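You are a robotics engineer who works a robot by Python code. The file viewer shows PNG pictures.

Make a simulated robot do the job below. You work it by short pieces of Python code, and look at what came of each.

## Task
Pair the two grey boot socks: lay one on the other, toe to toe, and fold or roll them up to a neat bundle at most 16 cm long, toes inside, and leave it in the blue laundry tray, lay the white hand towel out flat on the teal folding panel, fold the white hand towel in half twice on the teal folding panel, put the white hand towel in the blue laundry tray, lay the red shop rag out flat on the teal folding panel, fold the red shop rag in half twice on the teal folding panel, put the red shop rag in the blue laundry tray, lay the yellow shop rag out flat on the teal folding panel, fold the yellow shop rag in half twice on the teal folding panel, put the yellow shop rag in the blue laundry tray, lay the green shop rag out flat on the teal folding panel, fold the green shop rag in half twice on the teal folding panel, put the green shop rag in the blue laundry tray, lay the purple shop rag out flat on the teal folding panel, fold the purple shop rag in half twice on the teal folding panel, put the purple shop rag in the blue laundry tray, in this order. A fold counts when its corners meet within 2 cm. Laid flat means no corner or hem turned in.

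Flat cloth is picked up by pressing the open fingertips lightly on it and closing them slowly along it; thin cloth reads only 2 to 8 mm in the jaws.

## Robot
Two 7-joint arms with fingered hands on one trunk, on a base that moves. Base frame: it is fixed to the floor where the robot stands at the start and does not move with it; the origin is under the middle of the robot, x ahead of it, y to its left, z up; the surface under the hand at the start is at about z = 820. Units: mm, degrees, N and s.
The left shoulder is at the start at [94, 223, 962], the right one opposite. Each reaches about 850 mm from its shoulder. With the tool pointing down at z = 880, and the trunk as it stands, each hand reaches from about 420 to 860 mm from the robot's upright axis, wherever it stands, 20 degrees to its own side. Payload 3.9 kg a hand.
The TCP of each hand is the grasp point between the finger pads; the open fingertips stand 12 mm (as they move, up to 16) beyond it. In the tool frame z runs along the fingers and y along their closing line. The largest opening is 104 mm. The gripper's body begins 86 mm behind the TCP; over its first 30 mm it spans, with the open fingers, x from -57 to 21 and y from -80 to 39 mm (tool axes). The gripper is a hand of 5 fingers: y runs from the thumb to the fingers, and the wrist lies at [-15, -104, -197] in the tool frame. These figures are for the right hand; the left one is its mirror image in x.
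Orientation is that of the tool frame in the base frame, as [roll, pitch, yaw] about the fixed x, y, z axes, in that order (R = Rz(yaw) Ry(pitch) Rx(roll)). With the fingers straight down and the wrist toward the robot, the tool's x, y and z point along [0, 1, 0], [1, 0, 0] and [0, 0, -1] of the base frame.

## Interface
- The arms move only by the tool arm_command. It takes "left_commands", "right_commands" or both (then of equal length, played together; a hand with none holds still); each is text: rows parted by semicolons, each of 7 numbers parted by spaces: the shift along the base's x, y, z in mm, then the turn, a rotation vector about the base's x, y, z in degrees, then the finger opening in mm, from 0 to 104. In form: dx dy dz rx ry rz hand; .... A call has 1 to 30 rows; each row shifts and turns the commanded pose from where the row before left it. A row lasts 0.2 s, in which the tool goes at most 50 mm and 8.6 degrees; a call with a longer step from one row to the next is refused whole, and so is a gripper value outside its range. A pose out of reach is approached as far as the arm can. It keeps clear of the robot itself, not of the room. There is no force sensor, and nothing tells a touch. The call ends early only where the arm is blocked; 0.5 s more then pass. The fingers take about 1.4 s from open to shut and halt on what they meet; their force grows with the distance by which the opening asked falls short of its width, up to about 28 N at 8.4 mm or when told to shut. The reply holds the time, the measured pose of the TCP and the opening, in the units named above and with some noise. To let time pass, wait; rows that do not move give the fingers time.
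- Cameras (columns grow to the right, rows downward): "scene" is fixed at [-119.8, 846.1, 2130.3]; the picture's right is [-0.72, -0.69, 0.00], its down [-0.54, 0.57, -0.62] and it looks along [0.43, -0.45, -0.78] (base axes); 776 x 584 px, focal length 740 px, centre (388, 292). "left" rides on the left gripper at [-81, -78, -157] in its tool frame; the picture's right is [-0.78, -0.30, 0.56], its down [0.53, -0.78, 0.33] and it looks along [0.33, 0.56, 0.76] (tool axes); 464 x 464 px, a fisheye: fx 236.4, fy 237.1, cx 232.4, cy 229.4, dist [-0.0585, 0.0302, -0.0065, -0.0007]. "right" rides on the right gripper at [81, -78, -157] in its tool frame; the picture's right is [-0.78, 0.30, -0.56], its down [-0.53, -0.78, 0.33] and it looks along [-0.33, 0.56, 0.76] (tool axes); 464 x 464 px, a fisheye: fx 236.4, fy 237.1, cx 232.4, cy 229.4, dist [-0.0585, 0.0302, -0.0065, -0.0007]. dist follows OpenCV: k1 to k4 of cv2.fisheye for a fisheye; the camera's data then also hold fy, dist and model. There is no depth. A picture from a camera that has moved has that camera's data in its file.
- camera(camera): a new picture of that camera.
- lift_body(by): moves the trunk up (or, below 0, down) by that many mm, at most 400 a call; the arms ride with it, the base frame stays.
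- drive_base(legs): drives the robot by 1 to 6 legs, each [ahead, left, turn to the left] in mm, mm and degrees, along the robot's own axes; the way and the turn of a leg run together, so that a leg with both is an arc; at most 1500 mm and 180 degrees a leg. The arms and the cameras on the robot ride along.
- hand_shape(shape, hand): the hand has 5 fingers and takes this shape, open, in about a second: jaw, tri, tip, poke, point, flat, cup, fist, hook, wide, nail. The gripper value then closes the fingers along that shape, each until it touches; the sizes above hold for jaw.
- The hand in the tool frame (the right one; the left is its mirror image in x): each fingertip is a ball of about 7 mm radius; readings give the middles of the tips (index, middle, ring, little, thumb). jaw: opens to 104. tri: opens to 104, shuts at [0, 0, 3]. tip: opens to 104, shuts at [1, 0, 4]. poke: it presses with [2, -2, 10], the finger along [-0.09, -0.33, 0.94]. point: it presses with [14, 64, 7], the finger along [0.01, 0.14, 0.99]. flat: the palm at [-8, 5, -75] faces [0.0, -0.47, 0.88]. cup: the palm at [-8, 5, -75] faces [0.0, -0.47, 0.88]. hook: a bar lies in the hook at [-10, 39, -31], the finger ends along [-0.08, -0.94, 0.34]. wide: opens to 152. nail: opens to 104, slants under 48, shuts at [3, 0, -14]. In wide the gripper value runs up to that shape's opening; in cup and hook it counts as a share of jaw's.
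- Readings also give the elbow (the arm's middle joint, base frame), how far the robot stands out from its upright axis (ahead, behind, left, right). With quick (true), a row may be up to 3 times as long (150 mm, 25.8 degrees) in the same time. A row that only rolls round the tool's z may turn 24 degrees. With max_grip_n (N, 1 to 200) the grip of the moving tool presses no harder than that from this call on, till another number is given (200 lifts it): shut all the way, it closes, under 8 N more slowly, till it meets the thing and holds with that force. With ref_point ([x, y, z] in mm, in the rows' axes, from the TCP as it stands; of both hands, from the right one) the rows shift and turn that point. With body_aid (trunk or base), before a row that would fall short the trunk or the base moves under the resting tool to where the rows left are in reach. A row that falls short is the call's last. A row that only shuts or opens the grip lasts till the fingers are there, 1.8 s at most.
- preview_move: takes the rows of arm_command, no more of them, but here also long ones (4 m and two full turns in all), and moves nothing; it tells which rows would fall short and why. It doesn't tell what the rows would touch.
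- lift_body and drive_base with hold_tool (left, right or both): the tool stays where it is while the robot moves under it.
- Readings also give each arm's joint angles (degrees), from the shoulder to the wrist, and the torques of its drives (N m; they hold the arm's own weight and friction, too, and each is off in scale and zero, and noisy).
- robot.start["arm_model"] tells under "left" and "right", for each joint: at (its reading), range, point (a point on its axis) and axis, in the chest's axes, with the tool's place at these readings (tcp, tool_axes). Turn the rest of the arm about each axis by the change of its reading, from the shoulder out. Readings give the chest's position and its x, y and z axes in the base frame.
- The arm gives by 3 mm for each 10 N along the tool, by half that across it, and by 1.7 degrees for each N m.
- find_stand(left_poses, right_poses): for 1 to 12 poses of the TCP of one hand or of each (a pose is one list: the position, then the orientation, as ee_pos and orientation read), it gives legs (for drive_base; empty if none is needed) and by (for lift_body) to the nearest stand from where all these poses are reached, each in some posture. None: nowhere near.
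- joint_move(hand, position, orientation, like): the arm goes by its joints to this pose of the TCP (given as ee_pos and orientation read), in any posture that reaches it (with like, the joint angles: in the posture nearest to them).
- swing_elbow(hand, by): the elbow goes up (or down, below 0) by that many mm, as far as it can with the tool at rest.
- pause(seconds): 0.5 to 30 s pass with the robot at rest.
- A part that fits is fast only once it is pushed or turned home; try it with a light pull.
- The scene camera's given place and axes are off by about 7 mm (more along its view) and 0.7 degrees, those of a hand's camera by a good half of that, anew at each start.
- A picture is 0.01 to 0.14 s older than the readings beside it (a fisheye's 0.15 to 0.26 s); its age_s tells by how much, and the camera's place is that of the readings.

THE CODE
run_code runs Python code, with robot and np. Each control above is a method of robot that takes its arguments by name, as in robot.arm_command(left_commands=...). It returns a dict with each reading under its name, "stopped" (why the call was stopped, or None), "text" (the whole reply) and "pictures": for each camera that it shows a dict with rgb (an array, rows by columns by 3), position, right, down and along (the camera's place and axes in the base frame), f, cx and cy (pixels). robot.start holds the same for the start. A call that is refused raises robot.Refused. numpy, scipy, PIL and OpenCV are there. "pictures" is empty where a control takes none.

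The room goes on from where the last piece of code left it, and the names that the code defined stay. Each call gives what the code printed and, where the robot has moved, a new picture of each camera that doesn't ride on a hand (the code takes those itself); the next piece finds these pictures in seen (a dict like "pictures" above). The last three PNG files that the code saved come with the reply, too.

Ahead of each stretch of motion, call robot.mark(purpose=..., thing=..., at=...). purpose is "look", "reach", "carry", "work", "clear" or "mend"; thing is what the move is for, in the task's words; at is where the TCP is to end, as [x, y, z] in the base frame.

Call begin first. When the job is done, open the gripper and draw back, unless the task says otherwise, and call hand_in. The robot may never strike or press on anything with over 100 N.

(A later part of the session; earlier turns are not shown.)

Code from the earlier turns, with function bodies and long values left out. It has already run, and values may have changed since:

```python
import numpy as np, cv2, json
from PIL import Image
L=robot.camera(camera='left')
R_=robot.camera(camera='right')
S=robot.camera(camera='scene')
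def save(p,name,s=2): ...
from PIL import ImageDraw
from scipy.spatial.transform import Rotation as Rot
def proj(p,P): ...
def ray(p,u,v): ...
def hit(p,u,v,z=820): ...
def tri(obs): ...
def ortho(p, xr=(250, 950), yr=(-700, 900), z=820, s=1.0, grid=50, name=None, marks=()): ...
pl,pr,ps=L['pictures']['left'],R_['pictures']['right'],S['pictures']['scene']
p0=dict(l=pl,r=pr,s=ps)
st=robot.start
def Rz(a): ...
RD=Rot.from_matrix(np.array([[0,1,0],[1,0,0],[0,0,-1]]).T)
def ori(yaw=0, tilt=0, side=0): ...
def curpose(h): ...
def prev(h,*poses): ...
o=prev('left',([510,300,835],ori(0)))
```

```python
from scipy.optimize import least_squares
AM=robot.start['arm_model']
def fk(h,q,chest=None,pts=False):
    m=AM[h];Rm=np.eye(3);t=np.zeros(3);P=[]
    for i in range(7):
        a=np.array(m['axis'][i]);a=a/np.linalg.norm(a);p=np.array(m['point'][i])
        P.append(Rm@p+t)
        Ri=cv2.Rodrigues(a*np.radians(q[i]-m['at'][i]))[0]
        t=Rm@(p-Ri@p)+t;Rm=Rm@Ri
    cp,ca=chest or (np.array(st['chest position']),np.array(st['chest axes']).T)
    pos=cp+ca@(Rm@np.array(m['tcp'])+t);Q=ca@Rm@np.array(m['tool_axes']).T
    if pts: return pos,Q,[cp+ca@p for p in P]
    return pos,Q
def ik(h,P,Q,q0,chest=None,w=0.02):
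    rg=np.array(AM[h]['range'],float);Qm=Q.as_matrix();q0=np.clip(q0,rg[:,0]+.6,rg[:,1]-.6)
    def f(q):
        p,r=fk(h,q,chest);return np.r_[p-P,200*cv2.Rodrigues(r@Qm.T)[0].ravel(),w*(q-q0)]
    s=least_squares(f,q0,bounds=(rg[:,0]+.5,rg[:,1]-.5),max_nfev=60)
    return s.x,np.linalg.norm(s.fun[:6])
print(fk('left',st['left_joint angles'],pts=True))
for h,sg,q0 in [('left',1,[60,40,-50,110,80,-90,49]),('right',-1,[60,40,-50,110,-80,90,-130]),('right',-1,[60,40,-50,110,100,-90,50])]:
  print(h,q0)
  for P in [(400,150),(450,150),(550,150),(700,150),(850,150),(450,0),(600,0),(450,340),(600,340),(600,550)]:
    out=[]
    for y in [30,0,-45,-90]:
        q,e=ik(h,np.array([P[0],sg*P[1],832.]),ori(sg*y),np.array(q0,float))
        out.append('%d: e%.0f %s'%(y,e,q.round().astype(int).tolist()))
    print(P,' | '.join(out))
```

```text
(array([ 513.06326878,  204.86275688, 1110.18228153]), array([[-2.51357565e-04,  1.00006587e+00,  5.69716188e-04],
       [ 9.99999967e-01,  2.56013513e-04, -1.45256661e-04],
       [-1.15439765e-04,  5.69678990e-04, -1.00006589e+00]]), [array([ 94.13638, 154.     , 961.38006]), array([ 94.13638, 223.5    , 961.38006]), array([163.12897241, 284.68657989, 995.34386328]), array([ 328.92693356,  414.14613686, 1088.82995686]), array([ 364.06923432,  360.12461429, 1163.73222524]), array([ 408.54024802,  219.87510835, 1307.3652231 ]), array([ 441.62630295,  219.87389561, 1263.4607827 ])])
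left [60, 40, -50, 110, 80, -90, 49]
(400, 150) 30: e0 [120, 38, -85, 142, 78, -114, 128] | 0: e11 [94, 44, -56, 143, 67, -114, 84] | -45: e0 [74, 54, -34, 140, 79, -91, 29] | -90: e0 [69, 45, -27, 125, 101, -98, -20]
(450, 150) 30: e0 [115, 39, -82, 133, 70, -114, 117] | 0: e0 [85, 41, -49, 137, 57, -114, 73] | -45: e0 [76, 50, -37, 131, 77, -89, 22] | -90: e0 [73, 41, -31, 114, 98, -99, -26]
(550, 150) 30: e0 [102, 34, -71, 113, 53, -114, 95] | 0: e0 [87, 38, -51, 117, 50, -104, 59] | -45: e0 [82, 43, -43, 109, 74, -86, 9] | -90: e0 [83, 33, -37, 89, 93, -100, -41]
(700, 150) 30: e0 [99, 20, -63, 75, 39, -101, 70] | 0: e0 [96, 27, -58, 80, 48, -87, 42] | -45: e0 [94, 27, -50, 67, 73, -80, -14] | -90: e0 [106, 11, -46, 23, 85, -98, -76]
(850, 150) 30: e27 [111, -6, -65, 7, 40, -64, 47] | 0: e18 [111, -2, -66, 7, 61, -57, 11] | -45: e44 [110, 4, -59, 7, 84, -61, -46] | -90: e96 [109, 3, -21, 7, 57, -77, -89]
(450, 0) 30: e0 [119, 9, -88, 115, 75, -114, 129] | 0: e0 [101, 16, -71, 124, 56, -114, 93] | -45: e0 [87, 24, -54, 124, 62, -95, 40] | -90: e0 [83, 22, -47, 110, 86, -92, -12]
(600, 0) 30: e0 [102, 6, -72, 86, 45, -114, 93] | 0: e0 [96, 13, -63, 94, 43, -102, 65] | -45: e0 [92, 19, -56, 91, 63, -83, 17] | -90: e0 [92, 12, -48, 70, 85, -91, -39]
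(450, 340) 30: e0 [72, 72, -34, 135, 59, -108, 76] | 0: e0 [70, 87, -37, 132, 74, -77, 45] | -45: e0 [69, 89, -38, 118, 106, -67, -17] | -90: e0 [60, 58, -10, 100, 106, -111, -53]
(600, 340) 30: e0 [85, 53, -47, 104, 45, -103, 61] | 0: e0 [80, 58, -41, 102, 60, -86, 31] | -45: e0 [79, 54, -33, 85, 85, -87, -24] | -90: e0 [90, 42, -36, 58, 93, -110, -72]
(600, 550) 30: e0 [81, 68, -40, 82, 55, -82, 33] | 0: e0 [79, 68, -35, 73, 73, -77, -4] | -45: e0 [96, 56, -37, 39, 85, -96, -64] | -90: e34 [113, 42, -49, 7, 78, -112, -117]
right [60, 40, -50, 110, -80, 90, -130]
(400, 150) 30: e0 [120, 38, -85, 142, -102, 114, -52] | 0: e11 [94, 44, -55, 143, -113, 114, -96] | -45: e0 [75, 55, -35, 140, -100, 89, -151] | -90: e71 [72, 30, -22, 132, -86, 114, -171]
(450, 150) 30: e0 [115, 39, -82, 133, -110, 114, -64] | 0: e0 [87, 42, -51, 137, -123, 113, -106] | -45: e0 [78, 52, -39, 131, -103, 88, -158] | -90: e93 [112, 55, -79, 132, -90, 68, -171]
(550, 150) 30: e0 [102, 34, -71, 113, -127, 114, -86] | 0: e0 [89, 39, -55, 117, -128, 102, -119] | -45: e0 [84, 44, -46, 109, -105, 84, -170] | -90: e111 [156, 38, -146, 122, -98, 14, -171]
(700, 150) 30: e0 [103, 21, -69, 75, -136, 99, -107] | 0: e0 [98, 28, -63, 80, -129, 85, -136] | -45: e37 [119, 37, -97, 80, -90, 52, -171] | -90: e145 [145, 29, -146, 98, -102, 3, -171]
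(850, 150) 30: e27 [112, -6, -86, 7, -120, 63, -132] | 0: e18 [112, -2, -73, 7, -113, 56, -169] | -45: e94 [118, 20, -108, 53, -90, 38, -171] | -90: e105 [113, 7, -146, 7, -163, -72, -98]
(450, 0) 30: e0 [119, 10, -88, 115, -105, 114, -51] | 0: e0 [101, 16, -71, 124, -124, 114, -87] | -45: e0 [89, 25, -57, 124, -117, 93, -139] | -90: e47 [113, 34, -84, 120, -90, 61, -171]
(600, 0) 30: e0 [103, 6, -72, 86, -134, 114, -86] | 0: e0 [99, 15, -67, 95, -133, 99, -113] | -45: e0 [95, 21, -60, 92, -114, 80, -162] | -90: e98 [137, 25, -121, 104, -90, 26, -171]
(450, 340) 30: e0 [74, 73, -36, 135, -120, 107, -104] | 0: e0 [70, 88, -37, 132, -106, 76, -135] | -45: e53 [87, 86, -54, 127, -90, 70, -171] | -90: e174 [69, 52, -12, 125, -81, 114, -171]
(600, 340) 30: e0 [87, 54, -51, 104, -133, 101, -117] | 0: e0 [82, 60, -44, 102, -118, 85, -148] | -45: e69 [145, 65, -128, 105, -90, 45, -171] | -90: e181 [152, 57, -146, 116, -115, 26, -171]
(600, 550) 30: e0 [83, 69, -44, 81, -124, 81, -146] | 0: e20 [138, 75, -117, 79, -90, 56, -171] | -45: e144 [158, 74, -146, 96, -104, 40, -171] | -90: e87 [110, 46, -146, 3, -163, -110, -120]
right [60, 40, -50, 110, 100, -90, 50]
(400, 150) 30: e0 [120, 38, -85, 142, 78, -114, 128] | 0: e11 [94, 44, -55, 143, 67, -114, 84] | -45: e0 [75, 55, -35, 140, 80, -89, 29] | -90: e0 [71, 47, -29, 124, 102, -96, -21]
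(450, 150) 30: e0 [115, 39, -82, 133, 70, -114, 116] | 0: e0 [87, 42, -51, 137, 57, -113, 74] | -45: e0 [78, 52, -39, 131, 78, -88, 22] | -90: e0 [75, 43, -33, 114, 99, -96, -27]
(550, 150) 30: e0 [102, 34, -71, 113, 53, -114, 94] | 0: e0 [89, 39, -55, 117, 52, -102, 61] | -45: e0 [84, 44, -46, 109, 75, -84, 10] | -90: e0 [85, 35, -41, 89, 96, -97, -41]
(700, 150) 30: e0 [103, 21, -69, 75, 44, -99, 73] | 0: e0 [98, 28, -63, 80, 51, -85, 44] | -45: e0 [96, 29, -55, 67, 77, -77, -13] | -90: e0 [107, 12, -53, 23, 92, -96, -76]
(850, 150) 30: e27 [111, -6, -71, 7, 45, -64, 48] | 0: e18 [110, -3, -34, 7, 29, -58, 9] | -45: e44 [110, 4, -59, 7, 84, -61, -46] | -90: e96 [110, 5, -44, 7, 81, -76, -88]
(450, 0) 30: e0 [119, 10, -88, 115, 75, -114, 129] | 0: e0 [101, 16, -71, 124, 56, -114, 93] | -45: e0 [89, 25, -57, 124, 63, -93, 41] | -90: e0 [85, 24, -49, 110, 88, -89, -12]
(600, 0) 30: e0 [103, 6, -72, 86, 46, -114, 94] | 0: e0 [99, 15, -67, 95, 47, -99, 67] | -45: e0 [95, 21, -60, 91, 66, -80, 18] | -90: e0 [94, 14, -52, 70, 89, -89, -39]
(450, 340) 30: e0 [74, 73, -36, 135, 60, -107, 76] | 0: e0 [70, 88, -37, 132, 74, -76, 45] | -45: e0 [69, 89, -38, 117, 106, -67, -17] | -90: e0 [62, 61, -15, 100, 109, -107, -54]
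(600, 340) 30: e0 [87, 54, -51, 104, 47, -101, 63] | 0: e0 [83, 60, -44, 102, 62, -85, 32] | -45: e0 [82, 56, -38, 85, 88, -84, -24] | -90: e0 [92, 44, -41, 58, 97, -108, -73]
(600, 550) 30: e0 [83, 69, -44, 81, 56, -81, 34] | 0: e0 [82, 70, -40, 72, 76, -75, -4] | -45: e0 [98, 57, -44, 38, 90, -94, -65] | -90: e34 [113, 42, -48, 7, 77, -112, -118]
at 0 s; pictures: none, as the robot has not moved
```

```python
print('far right rim',tri([(pr,159/2,121/2),(ps,398/2,530/2)]))
print('far right bottom',tri([(pr,153/2,152/2),(ps,398/2,565/2)]))
print('near left rim',tri([(pl,338/2,862/2),(ps,498/2,1152/2)]))
print('near right rim',tri([(pl,560/2,834/2),(ps,792/2,848/2)]))
for z in (860,870,880): print(z,hit(pl,560/2,834/2,z).round(),hit(pl,460/2,575/2,z).round(),hit(pr,159/2,121/2,z).round(),hit(ps,398/2,530/2,z).round(),hit(ps,95/2,752/2,z).round(),hit(ps,498/2,1152/2,z).round())
cmd={h:[*curpose(h),104.] for h in ('left','right')}
LOG=[]
def upd(o):
    global st
    if 'left_ee_pos' in o: st=o
    return o
def resync(*hs):
    for h in hs or ('left','right'):
        p,r=curpose(h);cmd[h][0]=p;cmd[h][1]=r
def status():
    for h in ('left','right'):
        p,r=curpose(h)
        print(h,p,'err',(p-cmd[h][0]).round(1),'ang %.1f'%np.degrees((r*cmd[h][1].inv()).magnitude()),'gap',st[h+'_finger_gap'],'elbow',np.round(st[h+'_elbow']).tolist(),'q',np.round(st[h+'_joint angles']).astype(int).tolist())
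def W(p=None,r=None,g=None,v=45,n=None): return dict(p=p,r=r,g=g,v=v,n=n)
def plan(left=None,right=None):
    hs={h:w for h,w in (('left',left),('right',right)) if w}
    K=max(len(w) for w in hs.values());cur={h:list(cmd[h]) for h in hs};out={h:[] for h in hs}
    for k in range(K):
        tg={};n=1
        for h,ws in hs.items():
            w=ws[k] if k<len(ws) and ws[k] else W()
            p=cur[h][0] if w['p'] is None else np.array(w['p'],float);r=cur[h][1] if w['r'] is None else w['r'];g=cur[h][2] if w['g'] is None else w['g']
            tg[h]=[p,r,g]
            n=max(n,int(np.ceil(np.linalg.norm(p-cur[h][0])/w['v']-1e-6)),int(np.ceil(np.degrees((r*cur[h][1].inv()).magnitude())/8.3)),w['n'] or 1)
        for h in hs:
            rv=(tg[h][1]*cur[h][1].inv()).as_rotvec(degrees=True)/n;dp=(tg[h][0]-cur[h][0])/n
            for i in range(n): out[h].append(list(dp)+list(rv)+[cur[h][2]+(tg[h][2]-cur[h][2])*(i+1)/n])
            cur[h]=tg[h]
    return out,cur
def fmt(rows): return ';'.join(' '.join('%.3f'%v for v in r[:6])+' %.2f'%min(max(r[6],0),104) for r in rows)
def pv(left=None,right=None):
    out,cur=plan(left,right)
    N=len(next(iter(out.values())))
    if N>30:
        k=int(np.ceil(N/30))
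        for h in out:
            new=[]
            for i in range(0,N,k):
                c=out[h][i:i+k];r=Rot.identity()
                for a in c: r=Rot.from_rotvec(a[3:6],degrees=True)*r
                new.append(list(np.sum([a[:3] for a in c],0))+list(r.as_rotvec(degrees=True))+[c[-1][6]])
            out[h]=new
    t=robot.preview_move(**{h+'_commands':fmt(r) for h,r in out.items()})['text']
    t='\n'.join(l for l in t.split('\n') if 'fingertips at' not in l)
    return t
def go(left=None,right=None,check=True,quiet=False,**kw):
    if check:
        t=pv(left,right)
        if 'every row is in reach' not in t or 'short' in t: raise RuntimeError('preview: '+t)
    out,cur=plan(left,right);N=len(next(iter(out.values())))
    for i in range(0,N,30):
        o=upd(robot.arm_command(**{h+'_commands':fmt(r[i:i+30]) for h,r in out.items()},**kw))
        if o['stopped']:
            print('STOPPED',o['stopped']);print(o['text']);resync(*out.keys());raise RuntimeError('stopped')
    for h in cur: cmd[h]=cur[h]
    if not quiet: print('t=%.1f rows %d'%(st['clock'],N));status()
    return o
def cam(c):
    p=robot.camera(camera=c)['pictures'][c];p=dict(p);p['name']=c
    if c!='scene': p['tcp']=curpose(c)
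    LOG.append(p);return p
for c,p in (('left',pl),('right',pr),('scene',ps)):
    p['name']=c
    if c!='scene': p['tcp']=curpose(c)
    LOG.append(p)
for P in ([400,0,980],[420,-40,1000]):
    q,e=ik('right',np.array(P,float),ori(41),np.array([110,30,-60,110,70,-100,40.]),w=.05);print(q.round(),e,fk('right',q,pts=True)[2][3])
    q0=np.array(st['right_joint angles']);print([fk('right',q0+(q-q0)*t)[0].round().tolist() for t in np.linspace(0,1,9)])
```

```text
far right rim (array([913.9, 366.7, 879.9]), [2.9, 2.9])
far right bottom (array([924.2, 373.7, 810.8]), [6.6, 6.6])
near left rim (array([315.1, 714.4, 843.1]), [13.1, 13.1])
near right rim (array([329.8, 344.2, 870.9]), [5.8, 5.8])
860 [322. 347. 860.] [615. 355. 860.] [933. 388. 860.] [934. 358. 860.] [919. 748. 860.] [322. 721. 860.]
870 [325. 341. 870.] [611. 349. 870.] [921. 376. 870.] [926. 362. 870.] [911. 748. 870.] [318. 722. 870.]
880 [328. 336. 880.] [607. 343. 880.] [909. 365. 880.] [918. 365. 880.] [903. 749. 880.] [315. 723. 880.]
[ 116.   22.  -52.  120.   86. -102.   55.] 0.01996232512238774 [ 399.4331118  -328.7187375  1018.49534052]
[[473.0, -206.0, 1155.0], [433.0, -51.0, 1168.0], [352.0, 44.0, 1239.0], [319.0, 65.0, 1337.0], [370.0, 54.0, 1393.0], [458.0, 53.0, 1357.0], [508.0, 64.0, 1237.0], [480.0, 55.0, 1091.0], [400.0, 0.0, 980.0]]
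[ 116.   28.  -49.  117.   89. -102.   48.] 0.015115788581381203 [ 386.07113676 -361.55385621 1017.90328525]
[[473.0, -206.0, 1155.0], [433.0, -56.0, 1173.0], [355.0, 31.0, 1251.0], [326.0, 42.0, 1355.0], [383.0, 18.0, 1416.0], [479.0, 6.0, 1381.0], [534.0, 13.0, 1260.0], [506.0, 8.0, 1112.0], [420.0, -40.0, 1000.0]]
at 0 s; pictures: none, as the robot has not moved
```

```python
robot.mark(purpose='reach',thing='grey boot sock',at=[517,270,930])
go(left=[W([517,270,930],ori(-5),40)])
cam('left')
robot.mark(purpose='reach',thing='grey boot sock',at=[415,-5,980])
try:
    o=upd(robot.joint_move(hand='right',position=[415,-5,980],orientation=ori(41).as_euler('xyz',degrees=True).tolist(),like=[116,22,-52,120,86,-102,55]))
    print(o['stopped']);resync('right');status()
except robot.Refused as e: print('refused',e)
pl=cam('left');pr=cam('right');save(pl,'l.png');save(pr,'r.png');print(st['text'])
```

```text
t=2.1 rows 5
left [518.7 274.1 931.6] err [1.7 4.1 1.6] ang 0.1 gap 41.1 elbow [246.0, 514.0, 1000.0] q [122, 65, -73, 116, 82, -88, 45]
right [ 476.7 -206.9 1152.5] err [ 0.5  0.5 -0.9] ang 0.0 gap 103.7 elbow [295.0, -416.0, 1131.0] q [147, 39, -66, 88, -89, 116, -130]
None
left [518.4 274.5 931.1] err [1.4 4.5 1.1] ang 0.1 gap 41.2 elbow [240.0, 513.0, 1008.0] q [120, 65, -72, 116, 81, -88, 45]
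right [415.9  -6.3 980. ] err [0. 0. 0.] ang 0.0 gap 103.5 elbow [395.0, -336.0, 1015.0] q [114, 22, -52, 118, 85, -102, 52]
clock: 8.7
left_ee_pos: [518.4, 274.5, 931.1]
left_orientation: [180.0, 0.0, 85.1]
left_finger_gap: 41.2
left_shape: jaw
left_fingertips: [[-6.7, 27.1, 4.3], [10.8, 27.7, 3.6], [26.8, 28.2, 0.2], [42.8, 29.7, -11.9], [0.4, -28.1, 3.0]]
left_joint angles: [119.9, 65.3, -72.4, 116.2, 81.1, -88.1, 45.3]
left_joint torques: [10.55, -2.03, 6.18, -0.98, -0.61, 0.66, 0.02]
left_elbow: [240.1, 513.4, 1007.6]
right_ee_pos: [415.9, -6.3, 980.0]
right_orientation: [-179.7, 0.1, 131.0]
right_finger_gap: 103.5
right_shape: jaw
right_fingertips: [[5.9, 57.6, 3.6], [-10.6, 59.2, 3.7], [-28.8, 59.3, 0.3], [-42.8, 56.7, -19.1], [-0.1, -59.6, 1.7]]
right_joint angles: [113.9, 22.5, -51.8, 118.2, 84.7, -101.5, 52.2]
right_joint torques: [11.91, 1.59, 6.6, -2.32, -0.6, 0.37, -0.01]
right_elbow: [394.9, -335.5, 1015.2]
trunk travel left (down, up): [-100.0, 291.0]
robot x, y, heading: [-0.0, 1.7, 0.1]
stands out: [583.0, 445.0, 586.0, 406.0]
chest position: [57.2, 2.0, 975.7]
chest axes: [[0.9557, -0.0003, -0.2942], [0.0, 1.0, -0.0012], [0.2942, 0.0011, 0.9557]]
at 9 s; pictures: scene, l.png, r.png
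```

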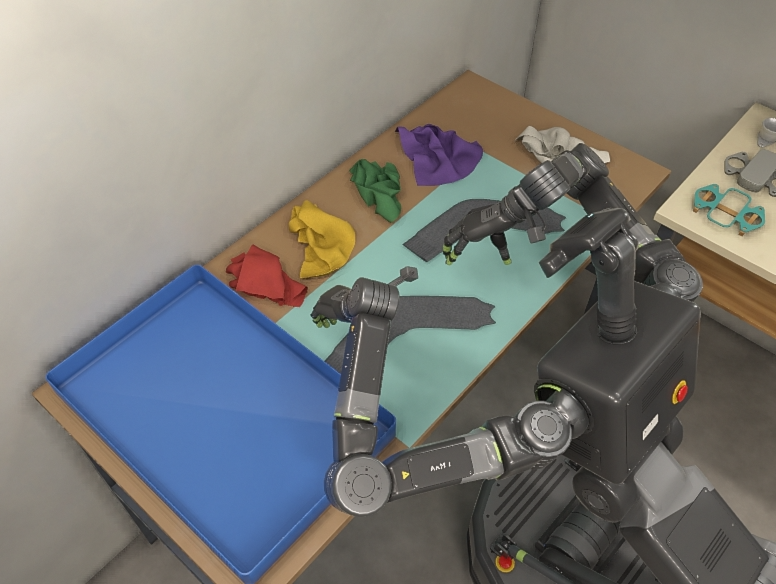

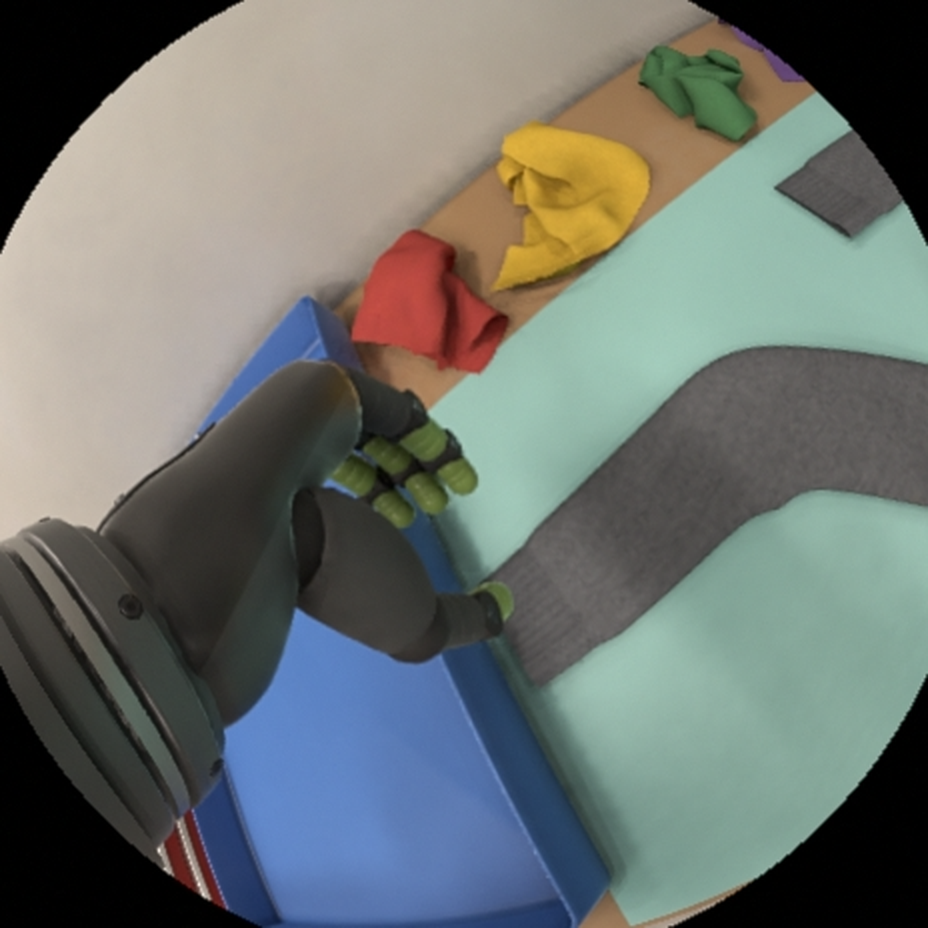

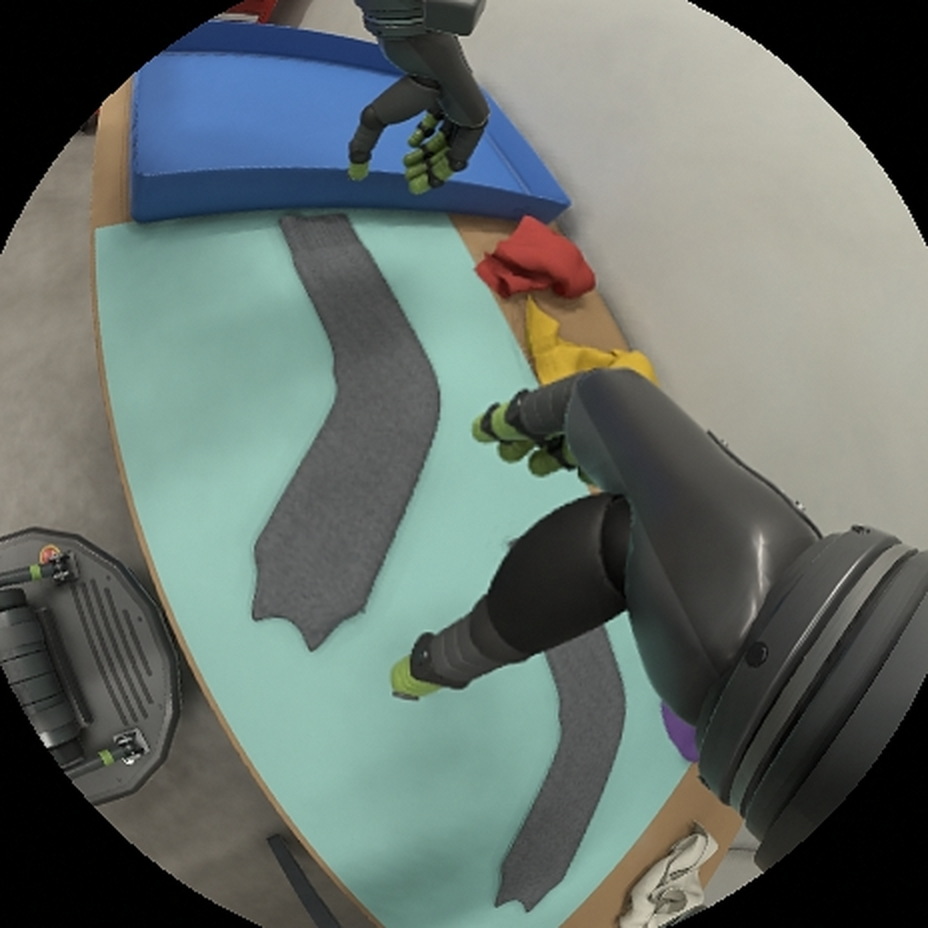

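```python
s1=cam('scene');l1=pl;r1=pr;l0,r0,s0=p0['l'],p0['r'],p0['s']
OBS={'F1':[(l0,806,411),(r0,192,436),(s0,853,524),(l1,851,237)],
'F2':[(l0,762,355),(r0,232,385),(l1,775,188),(s1,805,486)],
'F3':[(l0,916,575),(r0,106,597),(s0,990,610),(r1,313,651)],
'F4':[(l0,901,626),(r0,69,602),(s0,990,646),(r1,253,619)],
'F5':[(l1,535,686),(r1,280,217)],
'F6':[(l0,593,846),(s0,818,894),(l1,632,926),(r1,95,229)],
'F7':[(r0,364,711),(s0,1128,462),(r1,497,905)],
'F8':[(s0,1131,431),(r1,528,911)]}
CAL={c:np.zeros(6) for c in ('left','right','scene')}
def cor(p,c=None):
    c=CAL[p['name']] if c is None else c
    A=np.stack([p['right'],p['down'],p['along']],1);A2=A@cv2.Rodrigues(np.radians(c[3:6]))[0]
    q=dict(p);q['position']=p['position']+A@c[:3];q['right'],q['down'],q['along']=A2.T;return q
def tealmask(rgb):
    h=cv2.cvtColor(cv2.GaussianBlur(rgb,(3,3),0),cv2.COLOR_RGB2HSV).astype(int)
    return (h[...,0]>58)&(h[...,0]<92)&(h[...,1]>28)&(h[...,2]>110)
def edgepts(p):
    rgb=cv2.GaussianBlur(p['rgb'],(3,3),0).astype(float);gr=rgb[...,1]-rgb[...,0]
    m=tealmask(p['rgb']).astype(np.uint8);h=cv2.cvtColor(p['rgb'],cv2.COLOR_RGB2HSV).astype(int)
    br=((h[...,0]>8)&(h[...,0]<20)&(h[...,1]>70)&(h[...,1]<150)&(h[...,2]>110)).astype(np.uint8)
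    k=np.ones((7,7),np.uint8);near=(cv2.dilate(cv2.erode(m,np.ones((3,3))),k)>0)&(cv2.dilate(cv2.erode(br,np.ones((2,2))),k)>0)
    out=[]
    for ax in (0,1):
        a=gr+3;b=np.roll(a,-1,ax);v,u=np.nonzero((a*b<0)&near&(abs(a-b)>8));t=a[v,u]/(a[v,u]-b[v,u])
        out+=list(np.stack([u+t*(ax==1),v+t*(ax==0)],1))
    return np.array(out)
def hits(p,uv,z):
    if p.get('model')=='fisheye':
        a=(uv[:,0]-p['cx'])/p['f'];b=(uv[:,1]-p['cy'])/p['fy'];td=np.hypot(a,b)+1e-12;k=p['dist'];th=td
        for i in range(12): th=td/(1+k[0]*th**2+k[1]*th**4+k[2]*th**6+k[3]*th**8)
        d=(np.sin(th)*a/td)[:,None]*p['right']+(np.sin(th)*b/td)[:,None]*p['down']+np.cos(th)[:,None]*p['along']
    else: d=((uv[:,0]-p['cx'])/p['f'])[:,None]*p['right']+((uv[:,1]-p['cy'])/p['f'])[:,None]*p['down']+p['along']
    return p['position']+d*((z-p['position'][2])/d[:,2])[:,None]
PAN=np.array([302,716,-425,2.3,820.])  # near, far, right edge in panel axes, yaw, z
def calib(pics,OBS,zfix=None,tips=()):
    global PAN
    E=[]
    for p in pics:
        e=edgepts(p)
        if len(e)<5: continue
        X=hits(cor(p),e,PAN[4]);c,s=np.cos(np.radians(PAN[3])),np.sin(np.radians(PAN[3]));a=X[:,0]*c+X[:,1]*s;b=-X[:,0]*s+X[:,1]*c
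        b=b-(0 if PAN[2]<-430 else 0)
        D=np.stack([a-PAN[0],a-PAN[1],b-PAN[2]],1);k=np.argmin(abs(D),1);ok=(abs(D).min(1)<28)&(b<290)&(k>0)&((k==1)|(a>330))
        idx=np.nonzero(ok)[0]
        if len(idx)<5: continue
        idx=idx[np.linspace(0,len(idx)-1,min(25,len(idx))).astype(int)];E.append((p,e[idx],k[idx]))
    names=list(OBS);X0=np.array([np.mean([hit(cor(p),u/2-.25,v/2-.25)[:2] for p,u,v in OBS[n]],0) for n in names])
    def f(x):
        C={'left':x[0:6],'right':x[6:12],'scene':x[12:18]};pan=x[18:23];X=x[23:].reshape(-1,2);r=[]
        r+=list(x[0:3]/2.5)+list(x[3:6]/.3)+list(x[6:9]/2.5)+list(x[9:12]/.3)+list(x[12:15]/[5,5,10])+list(x[15:18]/.5)
        r+=[(pan[4]-(zfix or 820))/(0.3 if zfix else 5),(pan[0]-302)/10]
        for n,xy in zip(names,X):
            for p,u,v in OBS[n]: r+=list((proj(cor(p,C[p['name']]),[*xy,pan[4]+(0 if n=='F6' else 2)])-[u/2-.25,v/2-.25])/.8)
        for p,P,u,v in tips: r+=list((proj(cor(p,C[p['name']]),P)-[u,v])/1.2)
        c,s=np.cos(np.radians(pan[3])),np.sin(np.radians(pan[3]))
        for p,e,k in E:
            Y=hits(cor(p,C[p['name']]),e,pan[4]);a=Y[:,0]*c+Y[:,1]*s;b=-Y[:,0]*s+Y[:,1]*c
            r+=list(np.where(k==1,a-pan[1],b-pan[2])/3.)
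        return np.array(r)
    s=least_squares(f,np.r_[CAL['left'],CAL['right'],CAL['scene'],PAN,X0.ravel()],loss='soft_l1')
    x=s.x;CAL.update(left=x[0:6],right=x[6:12],scene=x[12:18]);PAN=x[18:23]
    print({k:v.round(2).tolist() for k,v in CAL.items()},PAN.round(1),'rms',np.sqrt(np.mean(s.fun**2)).round(2),len(E))
    return dict(zip(names,x[23:].reshape(-1,2).round(1).tolist()))
for i in range(2): F=calib([l0,r0,s0,l1,r1,s1],OBS)
print(F)
a=[np.array(ortho(cor(p),(280,760),(-440,380),z=PAN[4]+2,s=1.5)) for p in (l1,r1,s1)]
Image.fromarray(np.vstack(a[:2])).save('l.png');Image.fromarray(a[2]).save('s.png')
```

```text
{'left': [-3.94, -0.26, 4.76, -0.48, 0.43, 0.04], 'right': [1.29, -1.42, 1.05, 0.08, 0.1, -0.34], 'scene': [11.04, 0.4, -1.09, -0.17, 0.05, -0.26]} [ 302.   714.3 -457.2    2.6  820.6] rms 0.67 6
{'left': [-4.38, -0.15, 4.85, -0.46, 0.46, 0.0], 'right': [1.24, -0.83, 1.06, 0.13, 0.12, -0.26], 'scene': [10.83, -0.62, -1.4, -0.2, 0.05, -0.19]} [ 302.   714.9 -457.5    2.7  820.6] rms 0.5 6
{'F1': [576.8, -32.7], 'F2': [655.2, -34.1], 'F3': [382.2, -42.1], 'F4': [352.4, -7.1], 'F5': [470.1, 327.0], 'F6': [286.8, 340.2], 'F7': [405.1, -334.4], 'F8': [428.5, -374.8]}
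at 9 s; pictures: l.png, s.png
```

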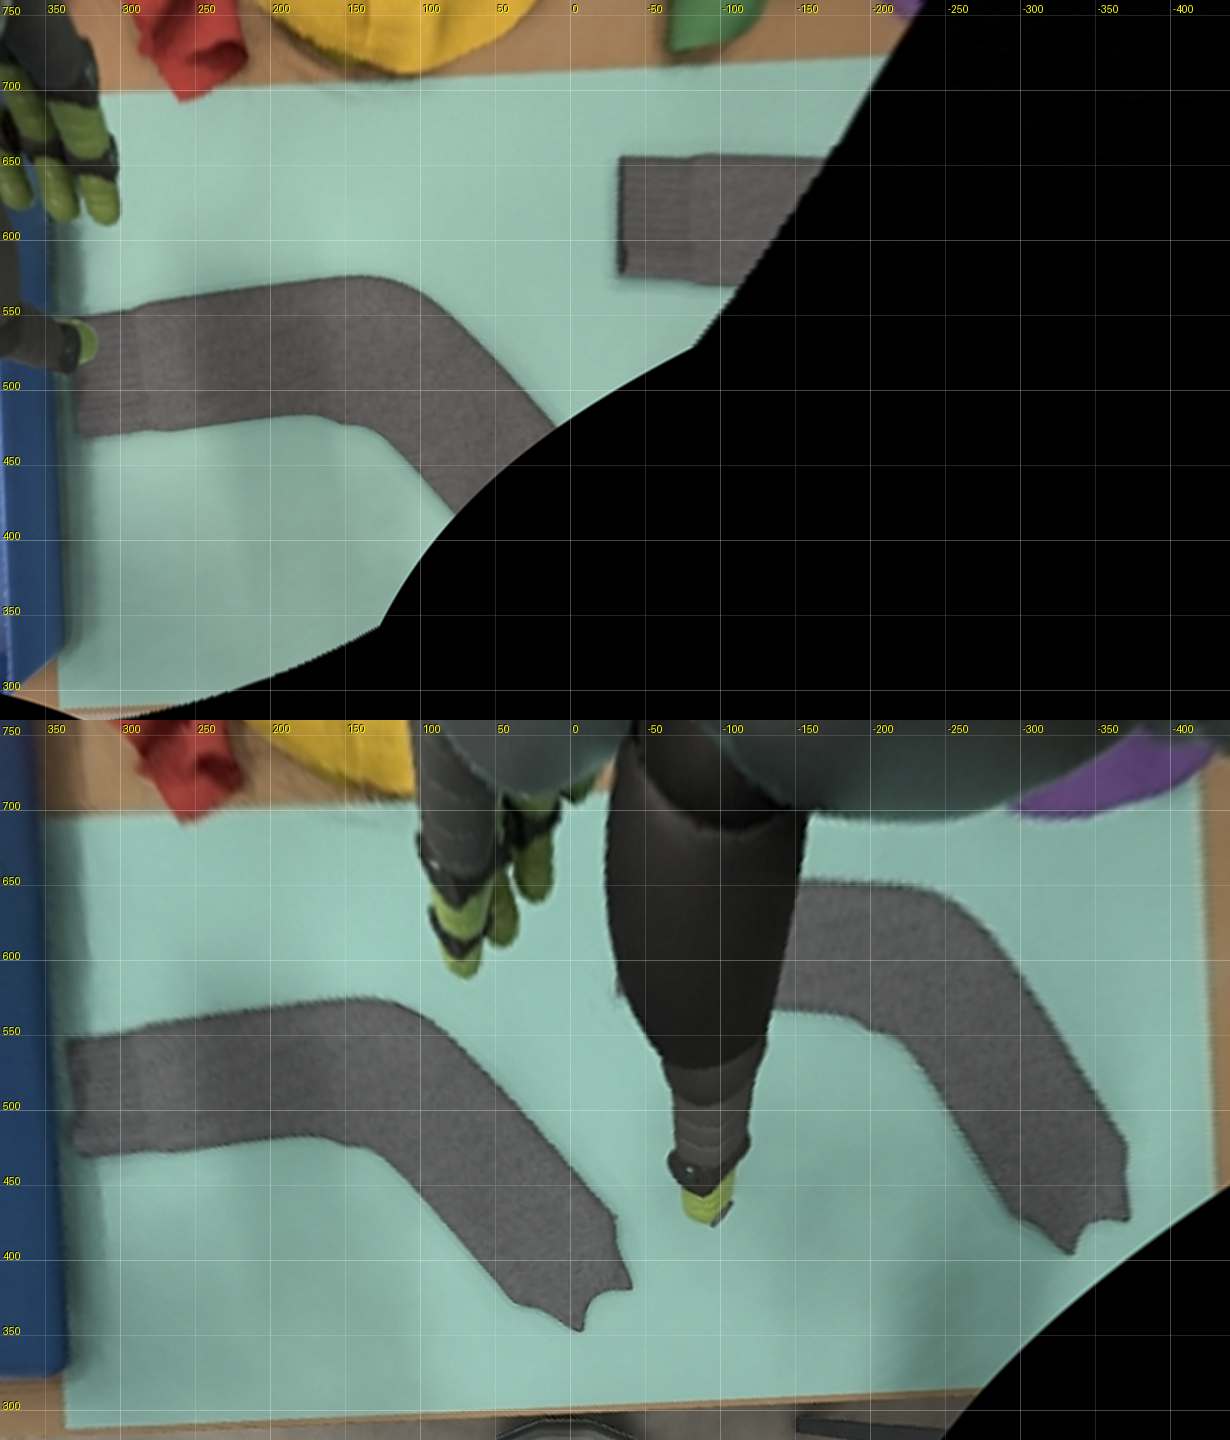

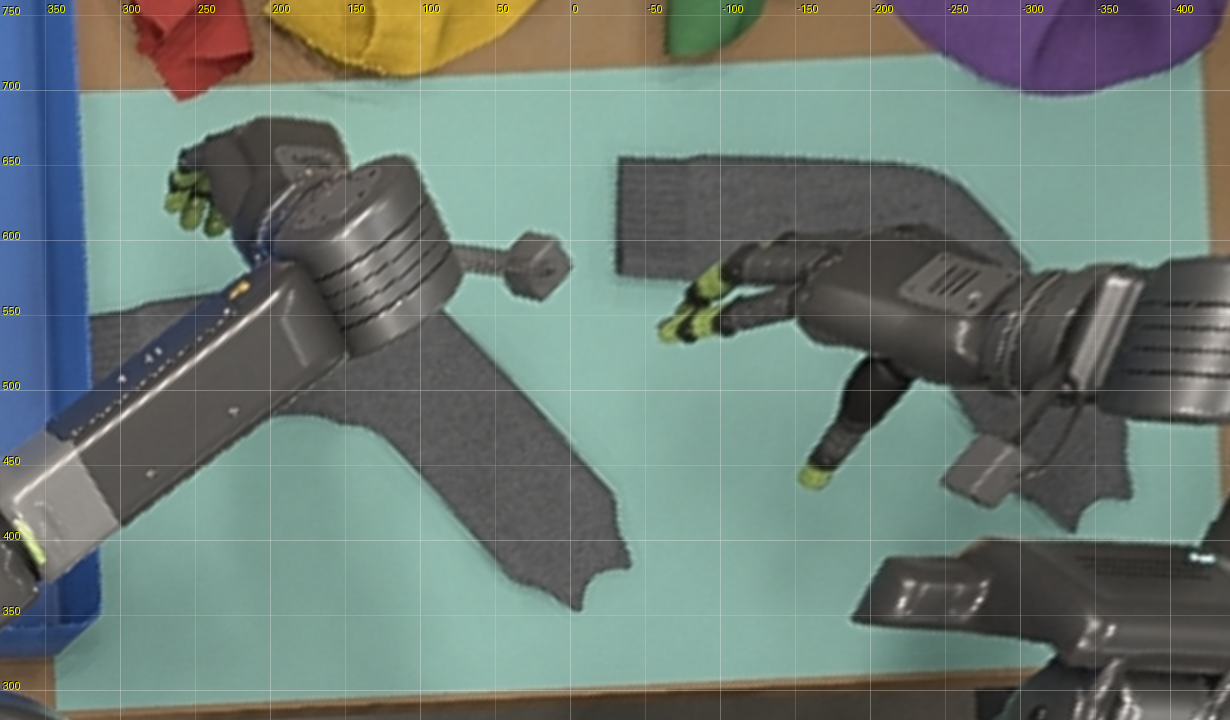

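```python
resync('left')
gA={'left':np.array([514,270.]),'right':np.array([402,1.])}
robot.mark(purpose='reach',thing='grey boot sock',at=[514,270,831])
go(left=[W([514,270,870],ori(-5),36),W([514,270,839],v=16)],right=[W([402,1,870],ori(41),36),W([402,1,839],v=16)])
def tipsz(h):
    p,r=curpose(h);return (p+r.apply(st[h+'_fingertips']))
def feel():
    for h in ('left','right'): print(h,'cmdz %.1f z %.1f'%(cmd[h][0][2],st[h+'_ee_pos'][2]),'tips',(tipsz(h)[:,2]-7).round(1),'gap',st[h+'_finger_gap'],'tq',st[h+'_joint torques'])
feel()
for z in (835,832):
    go(left=[W([514,270,z])],right=[W([402,1,z])],quiet=True);feel()
pl=cam('left');pr=cam('right');save(pl,'l.png');save(pr,'r.png')
```

```text
t=10.2 rows 5
left [510.1 266.7 839. ] err [-3.9 -3.3  0. ] ang 0.1 gap 36.7 elbow [226.0, 523.0, 973.0] q [109, 70, -76, 125, 71, -79, 51]
right [398.8   2.6 838.6] err [-3.2  1.6 -0.4] ang 0.1 gap 37.5 elbow [391.0, -358.0, 937.0] q [101, 27, -66, 134, 67, -91, 60]
left cmdz 839.0 z 839.0 tips [828.9 828.6 832.4 844.1 829.1] gap 36.7 tq [10.23, -0.98, 6.56, -0.2, -0.56, 0.61, 0.01]
right cmdz 839.0 z 838.6 tips [827.5 827.8 831.7 842.7 829.1] gap 37.5 tq [11.09, 1.42, 6.68, -0.85, -0.66, 0.27, -0.08]
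left cmdz 835.0 z 836.4 tips [826.3 826.  829.8 841.5 826.5] gap 36.7 tq [9.88, -0.19, 5.73, -0.37, -0.68, 0.63, -0.01]
right cmdz 835.0 z 834.4 tips [823.3 823.5 827.5 838.5 824.9] gap 36.2 tq [11.55, 1.53, 6.86, -0.75, -0.68, 0.3, -0.08]
left cmdz 832.0 z 833.3 tips [823.3 822.9 826.7 838.4 823.4] gap 36.9 tq [8.66, -0.01, 5.54, -0.23, -0.4, 0.35, 0.01]
right cmdz 832.0 z 833.2 tips [822.2 822.4 826.4 837.4 823.6] gap 36.0 tq [10.5, 1.39, 5.89, -1.41, -0.61, 0.11, -0.03]
at 12 s; pictures: scene, l.png, r.png
```

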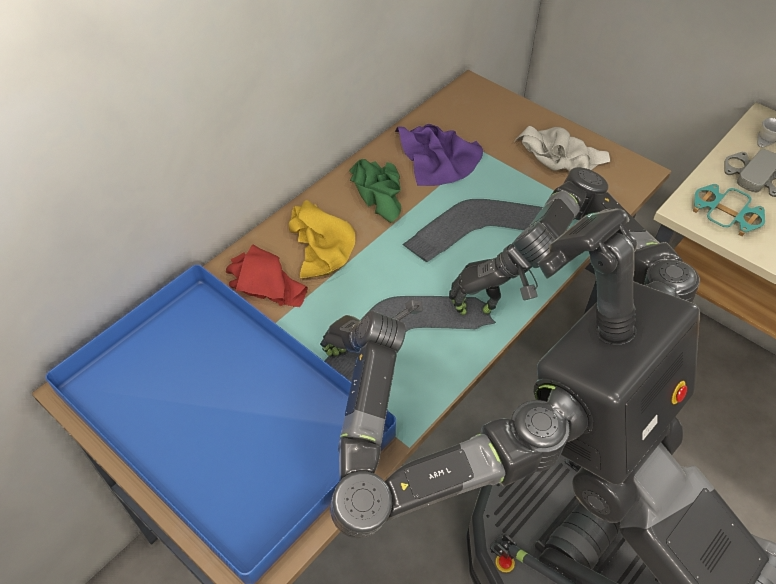

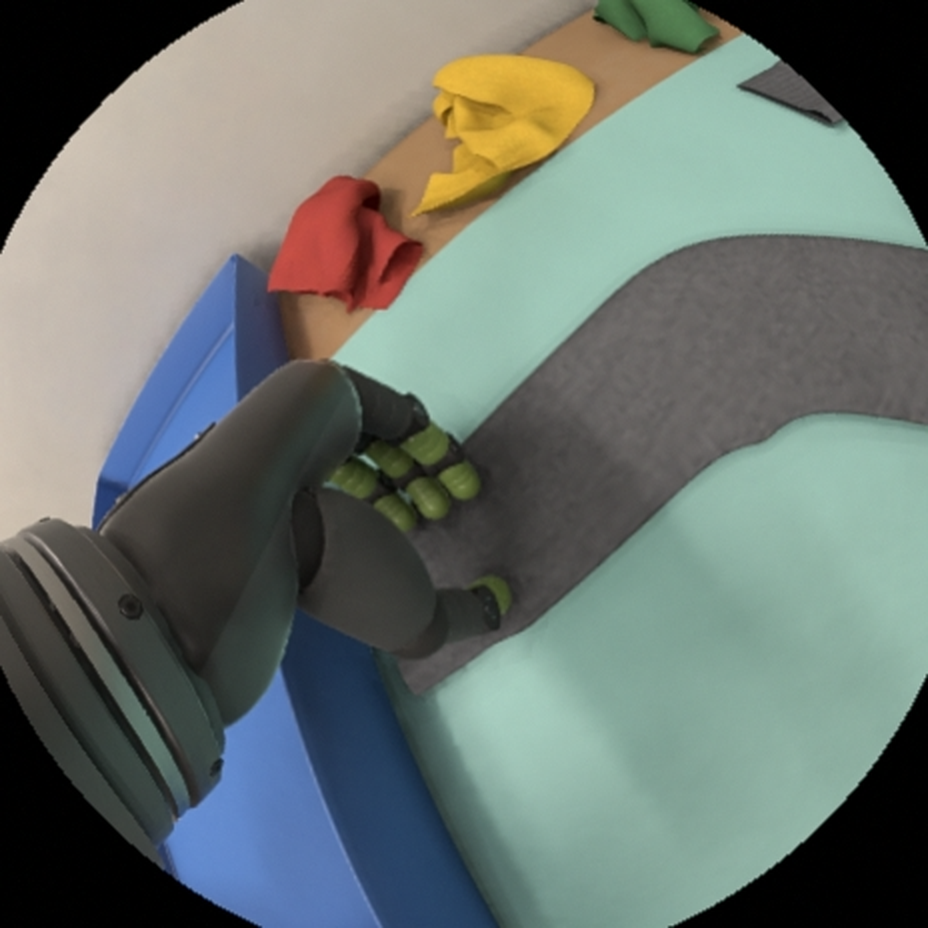

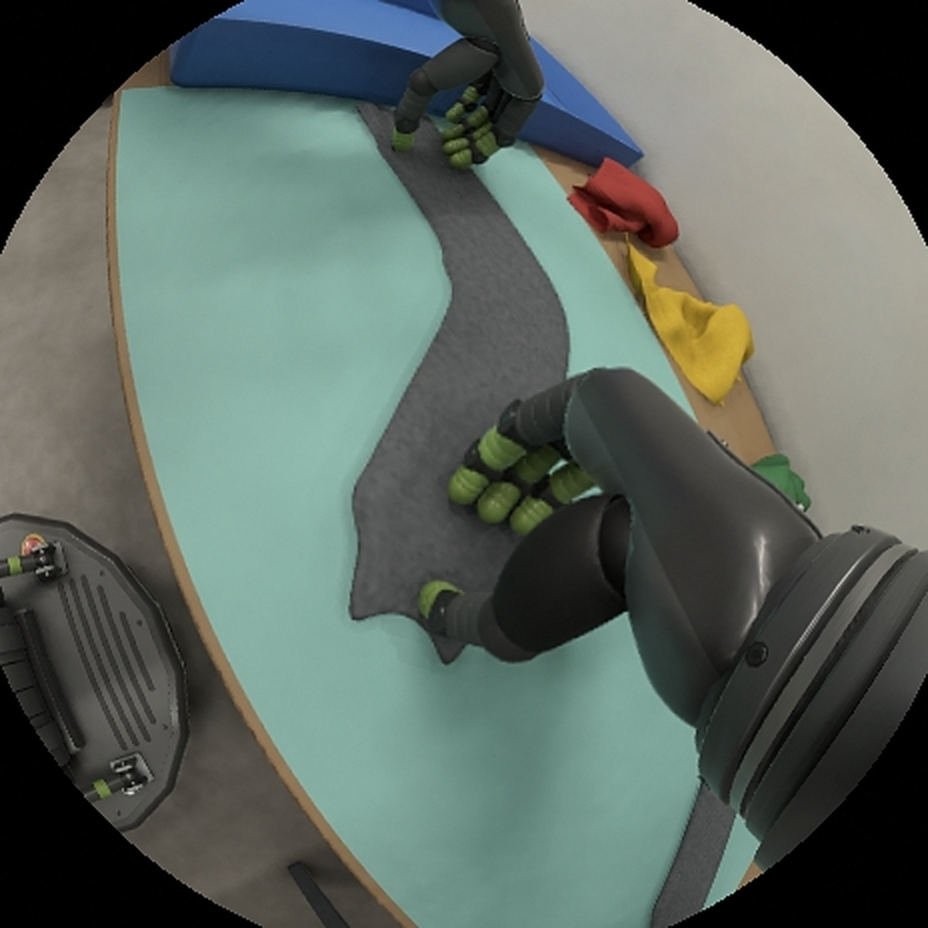

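```python
go(left=[W([514,270,830]),W(g=0,n=7),W(n=2)],right=[W([402,1,830]),W(g=0,n=7),W(n=2)]);feel()
pl=cam('left');pr=cam('right');a=np.hstack([pl['rgb'],pr['rgb']]);save(a,'a.png',1.7)
robot.mark(purpose='carry',thing='grey boot sock',at=[514,270,870])
go(left=[W([514,270,865],v=15)],right=[W([402,1,865],v=15)]);feel()
pl=cam('left');pr=cam('right');a=np.hstack([pl['rgb'],pr['rgb']]);save(a,'b.png',1.7)
```

```text
t=14.5 rows 10
left [509.5 265.8 833.3] err [-4.5 -4.2  3.3] ang 0.2 gap 0.0 elbow [223.0, 524.0, 968.0] q [108, 70, -77, 125, 70, -78, 52]
right [4.001e+02 5.000e-01 8.329e+02] err [-1.9 -0.5  2.9] ang 0.5 gap 0.0 elbow [392.0, -359.0, 937.0] q [100, 28, -67, 134, 66, -91, 60]
left cmdz 830.0 z 833.3 tips [822.3 822.3 825.8 837.7 827.4] gap 0.0 tq [7.71, -0.49, 4.3, 0.11, -0.07, -0.07, -0.08]
right cmdz 830.0 z 832.9 tips [821.1 821.5 825.5 838.  828.6] gap 0.0 tq [9.58, 1.95, 5.02, -1.65, -0.32, 0.04, -0.15]
t=16.0 rows 3
left [510.4 265.9 865.3] err [-3.6 -4.1  0.3] ang 0.1 gap 0.0 elbow [228.0, 520.0, 981.0] q [114, 69, -77, 124, 74, -81, 50]
right [399.6   2.7 867. ] err [-2.4  1.7  2. ] ang 0.1 gap 0.0 elbow [393.0, -357.0, 960.0] q [105, 27, -64, 132, 72, -92, 60]
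left cmdz 865.0 z 865.3 tips [853.1 853.3 858.5 870.4 857.4] gap 0.0 tq [10.47, -1.46, 6.05, 0.03, -0.63, 0.63, 0.0]
right cmdz 865.0 z 867.0 tips [854.9 857.6 860.3 871.4 862.3] gap 0.0 tq [11.19, 1.54, 6.71, -1.41, -0.72, 0.25, -0.03]
at 16 s; pictures: scene, a.png, b.png
```

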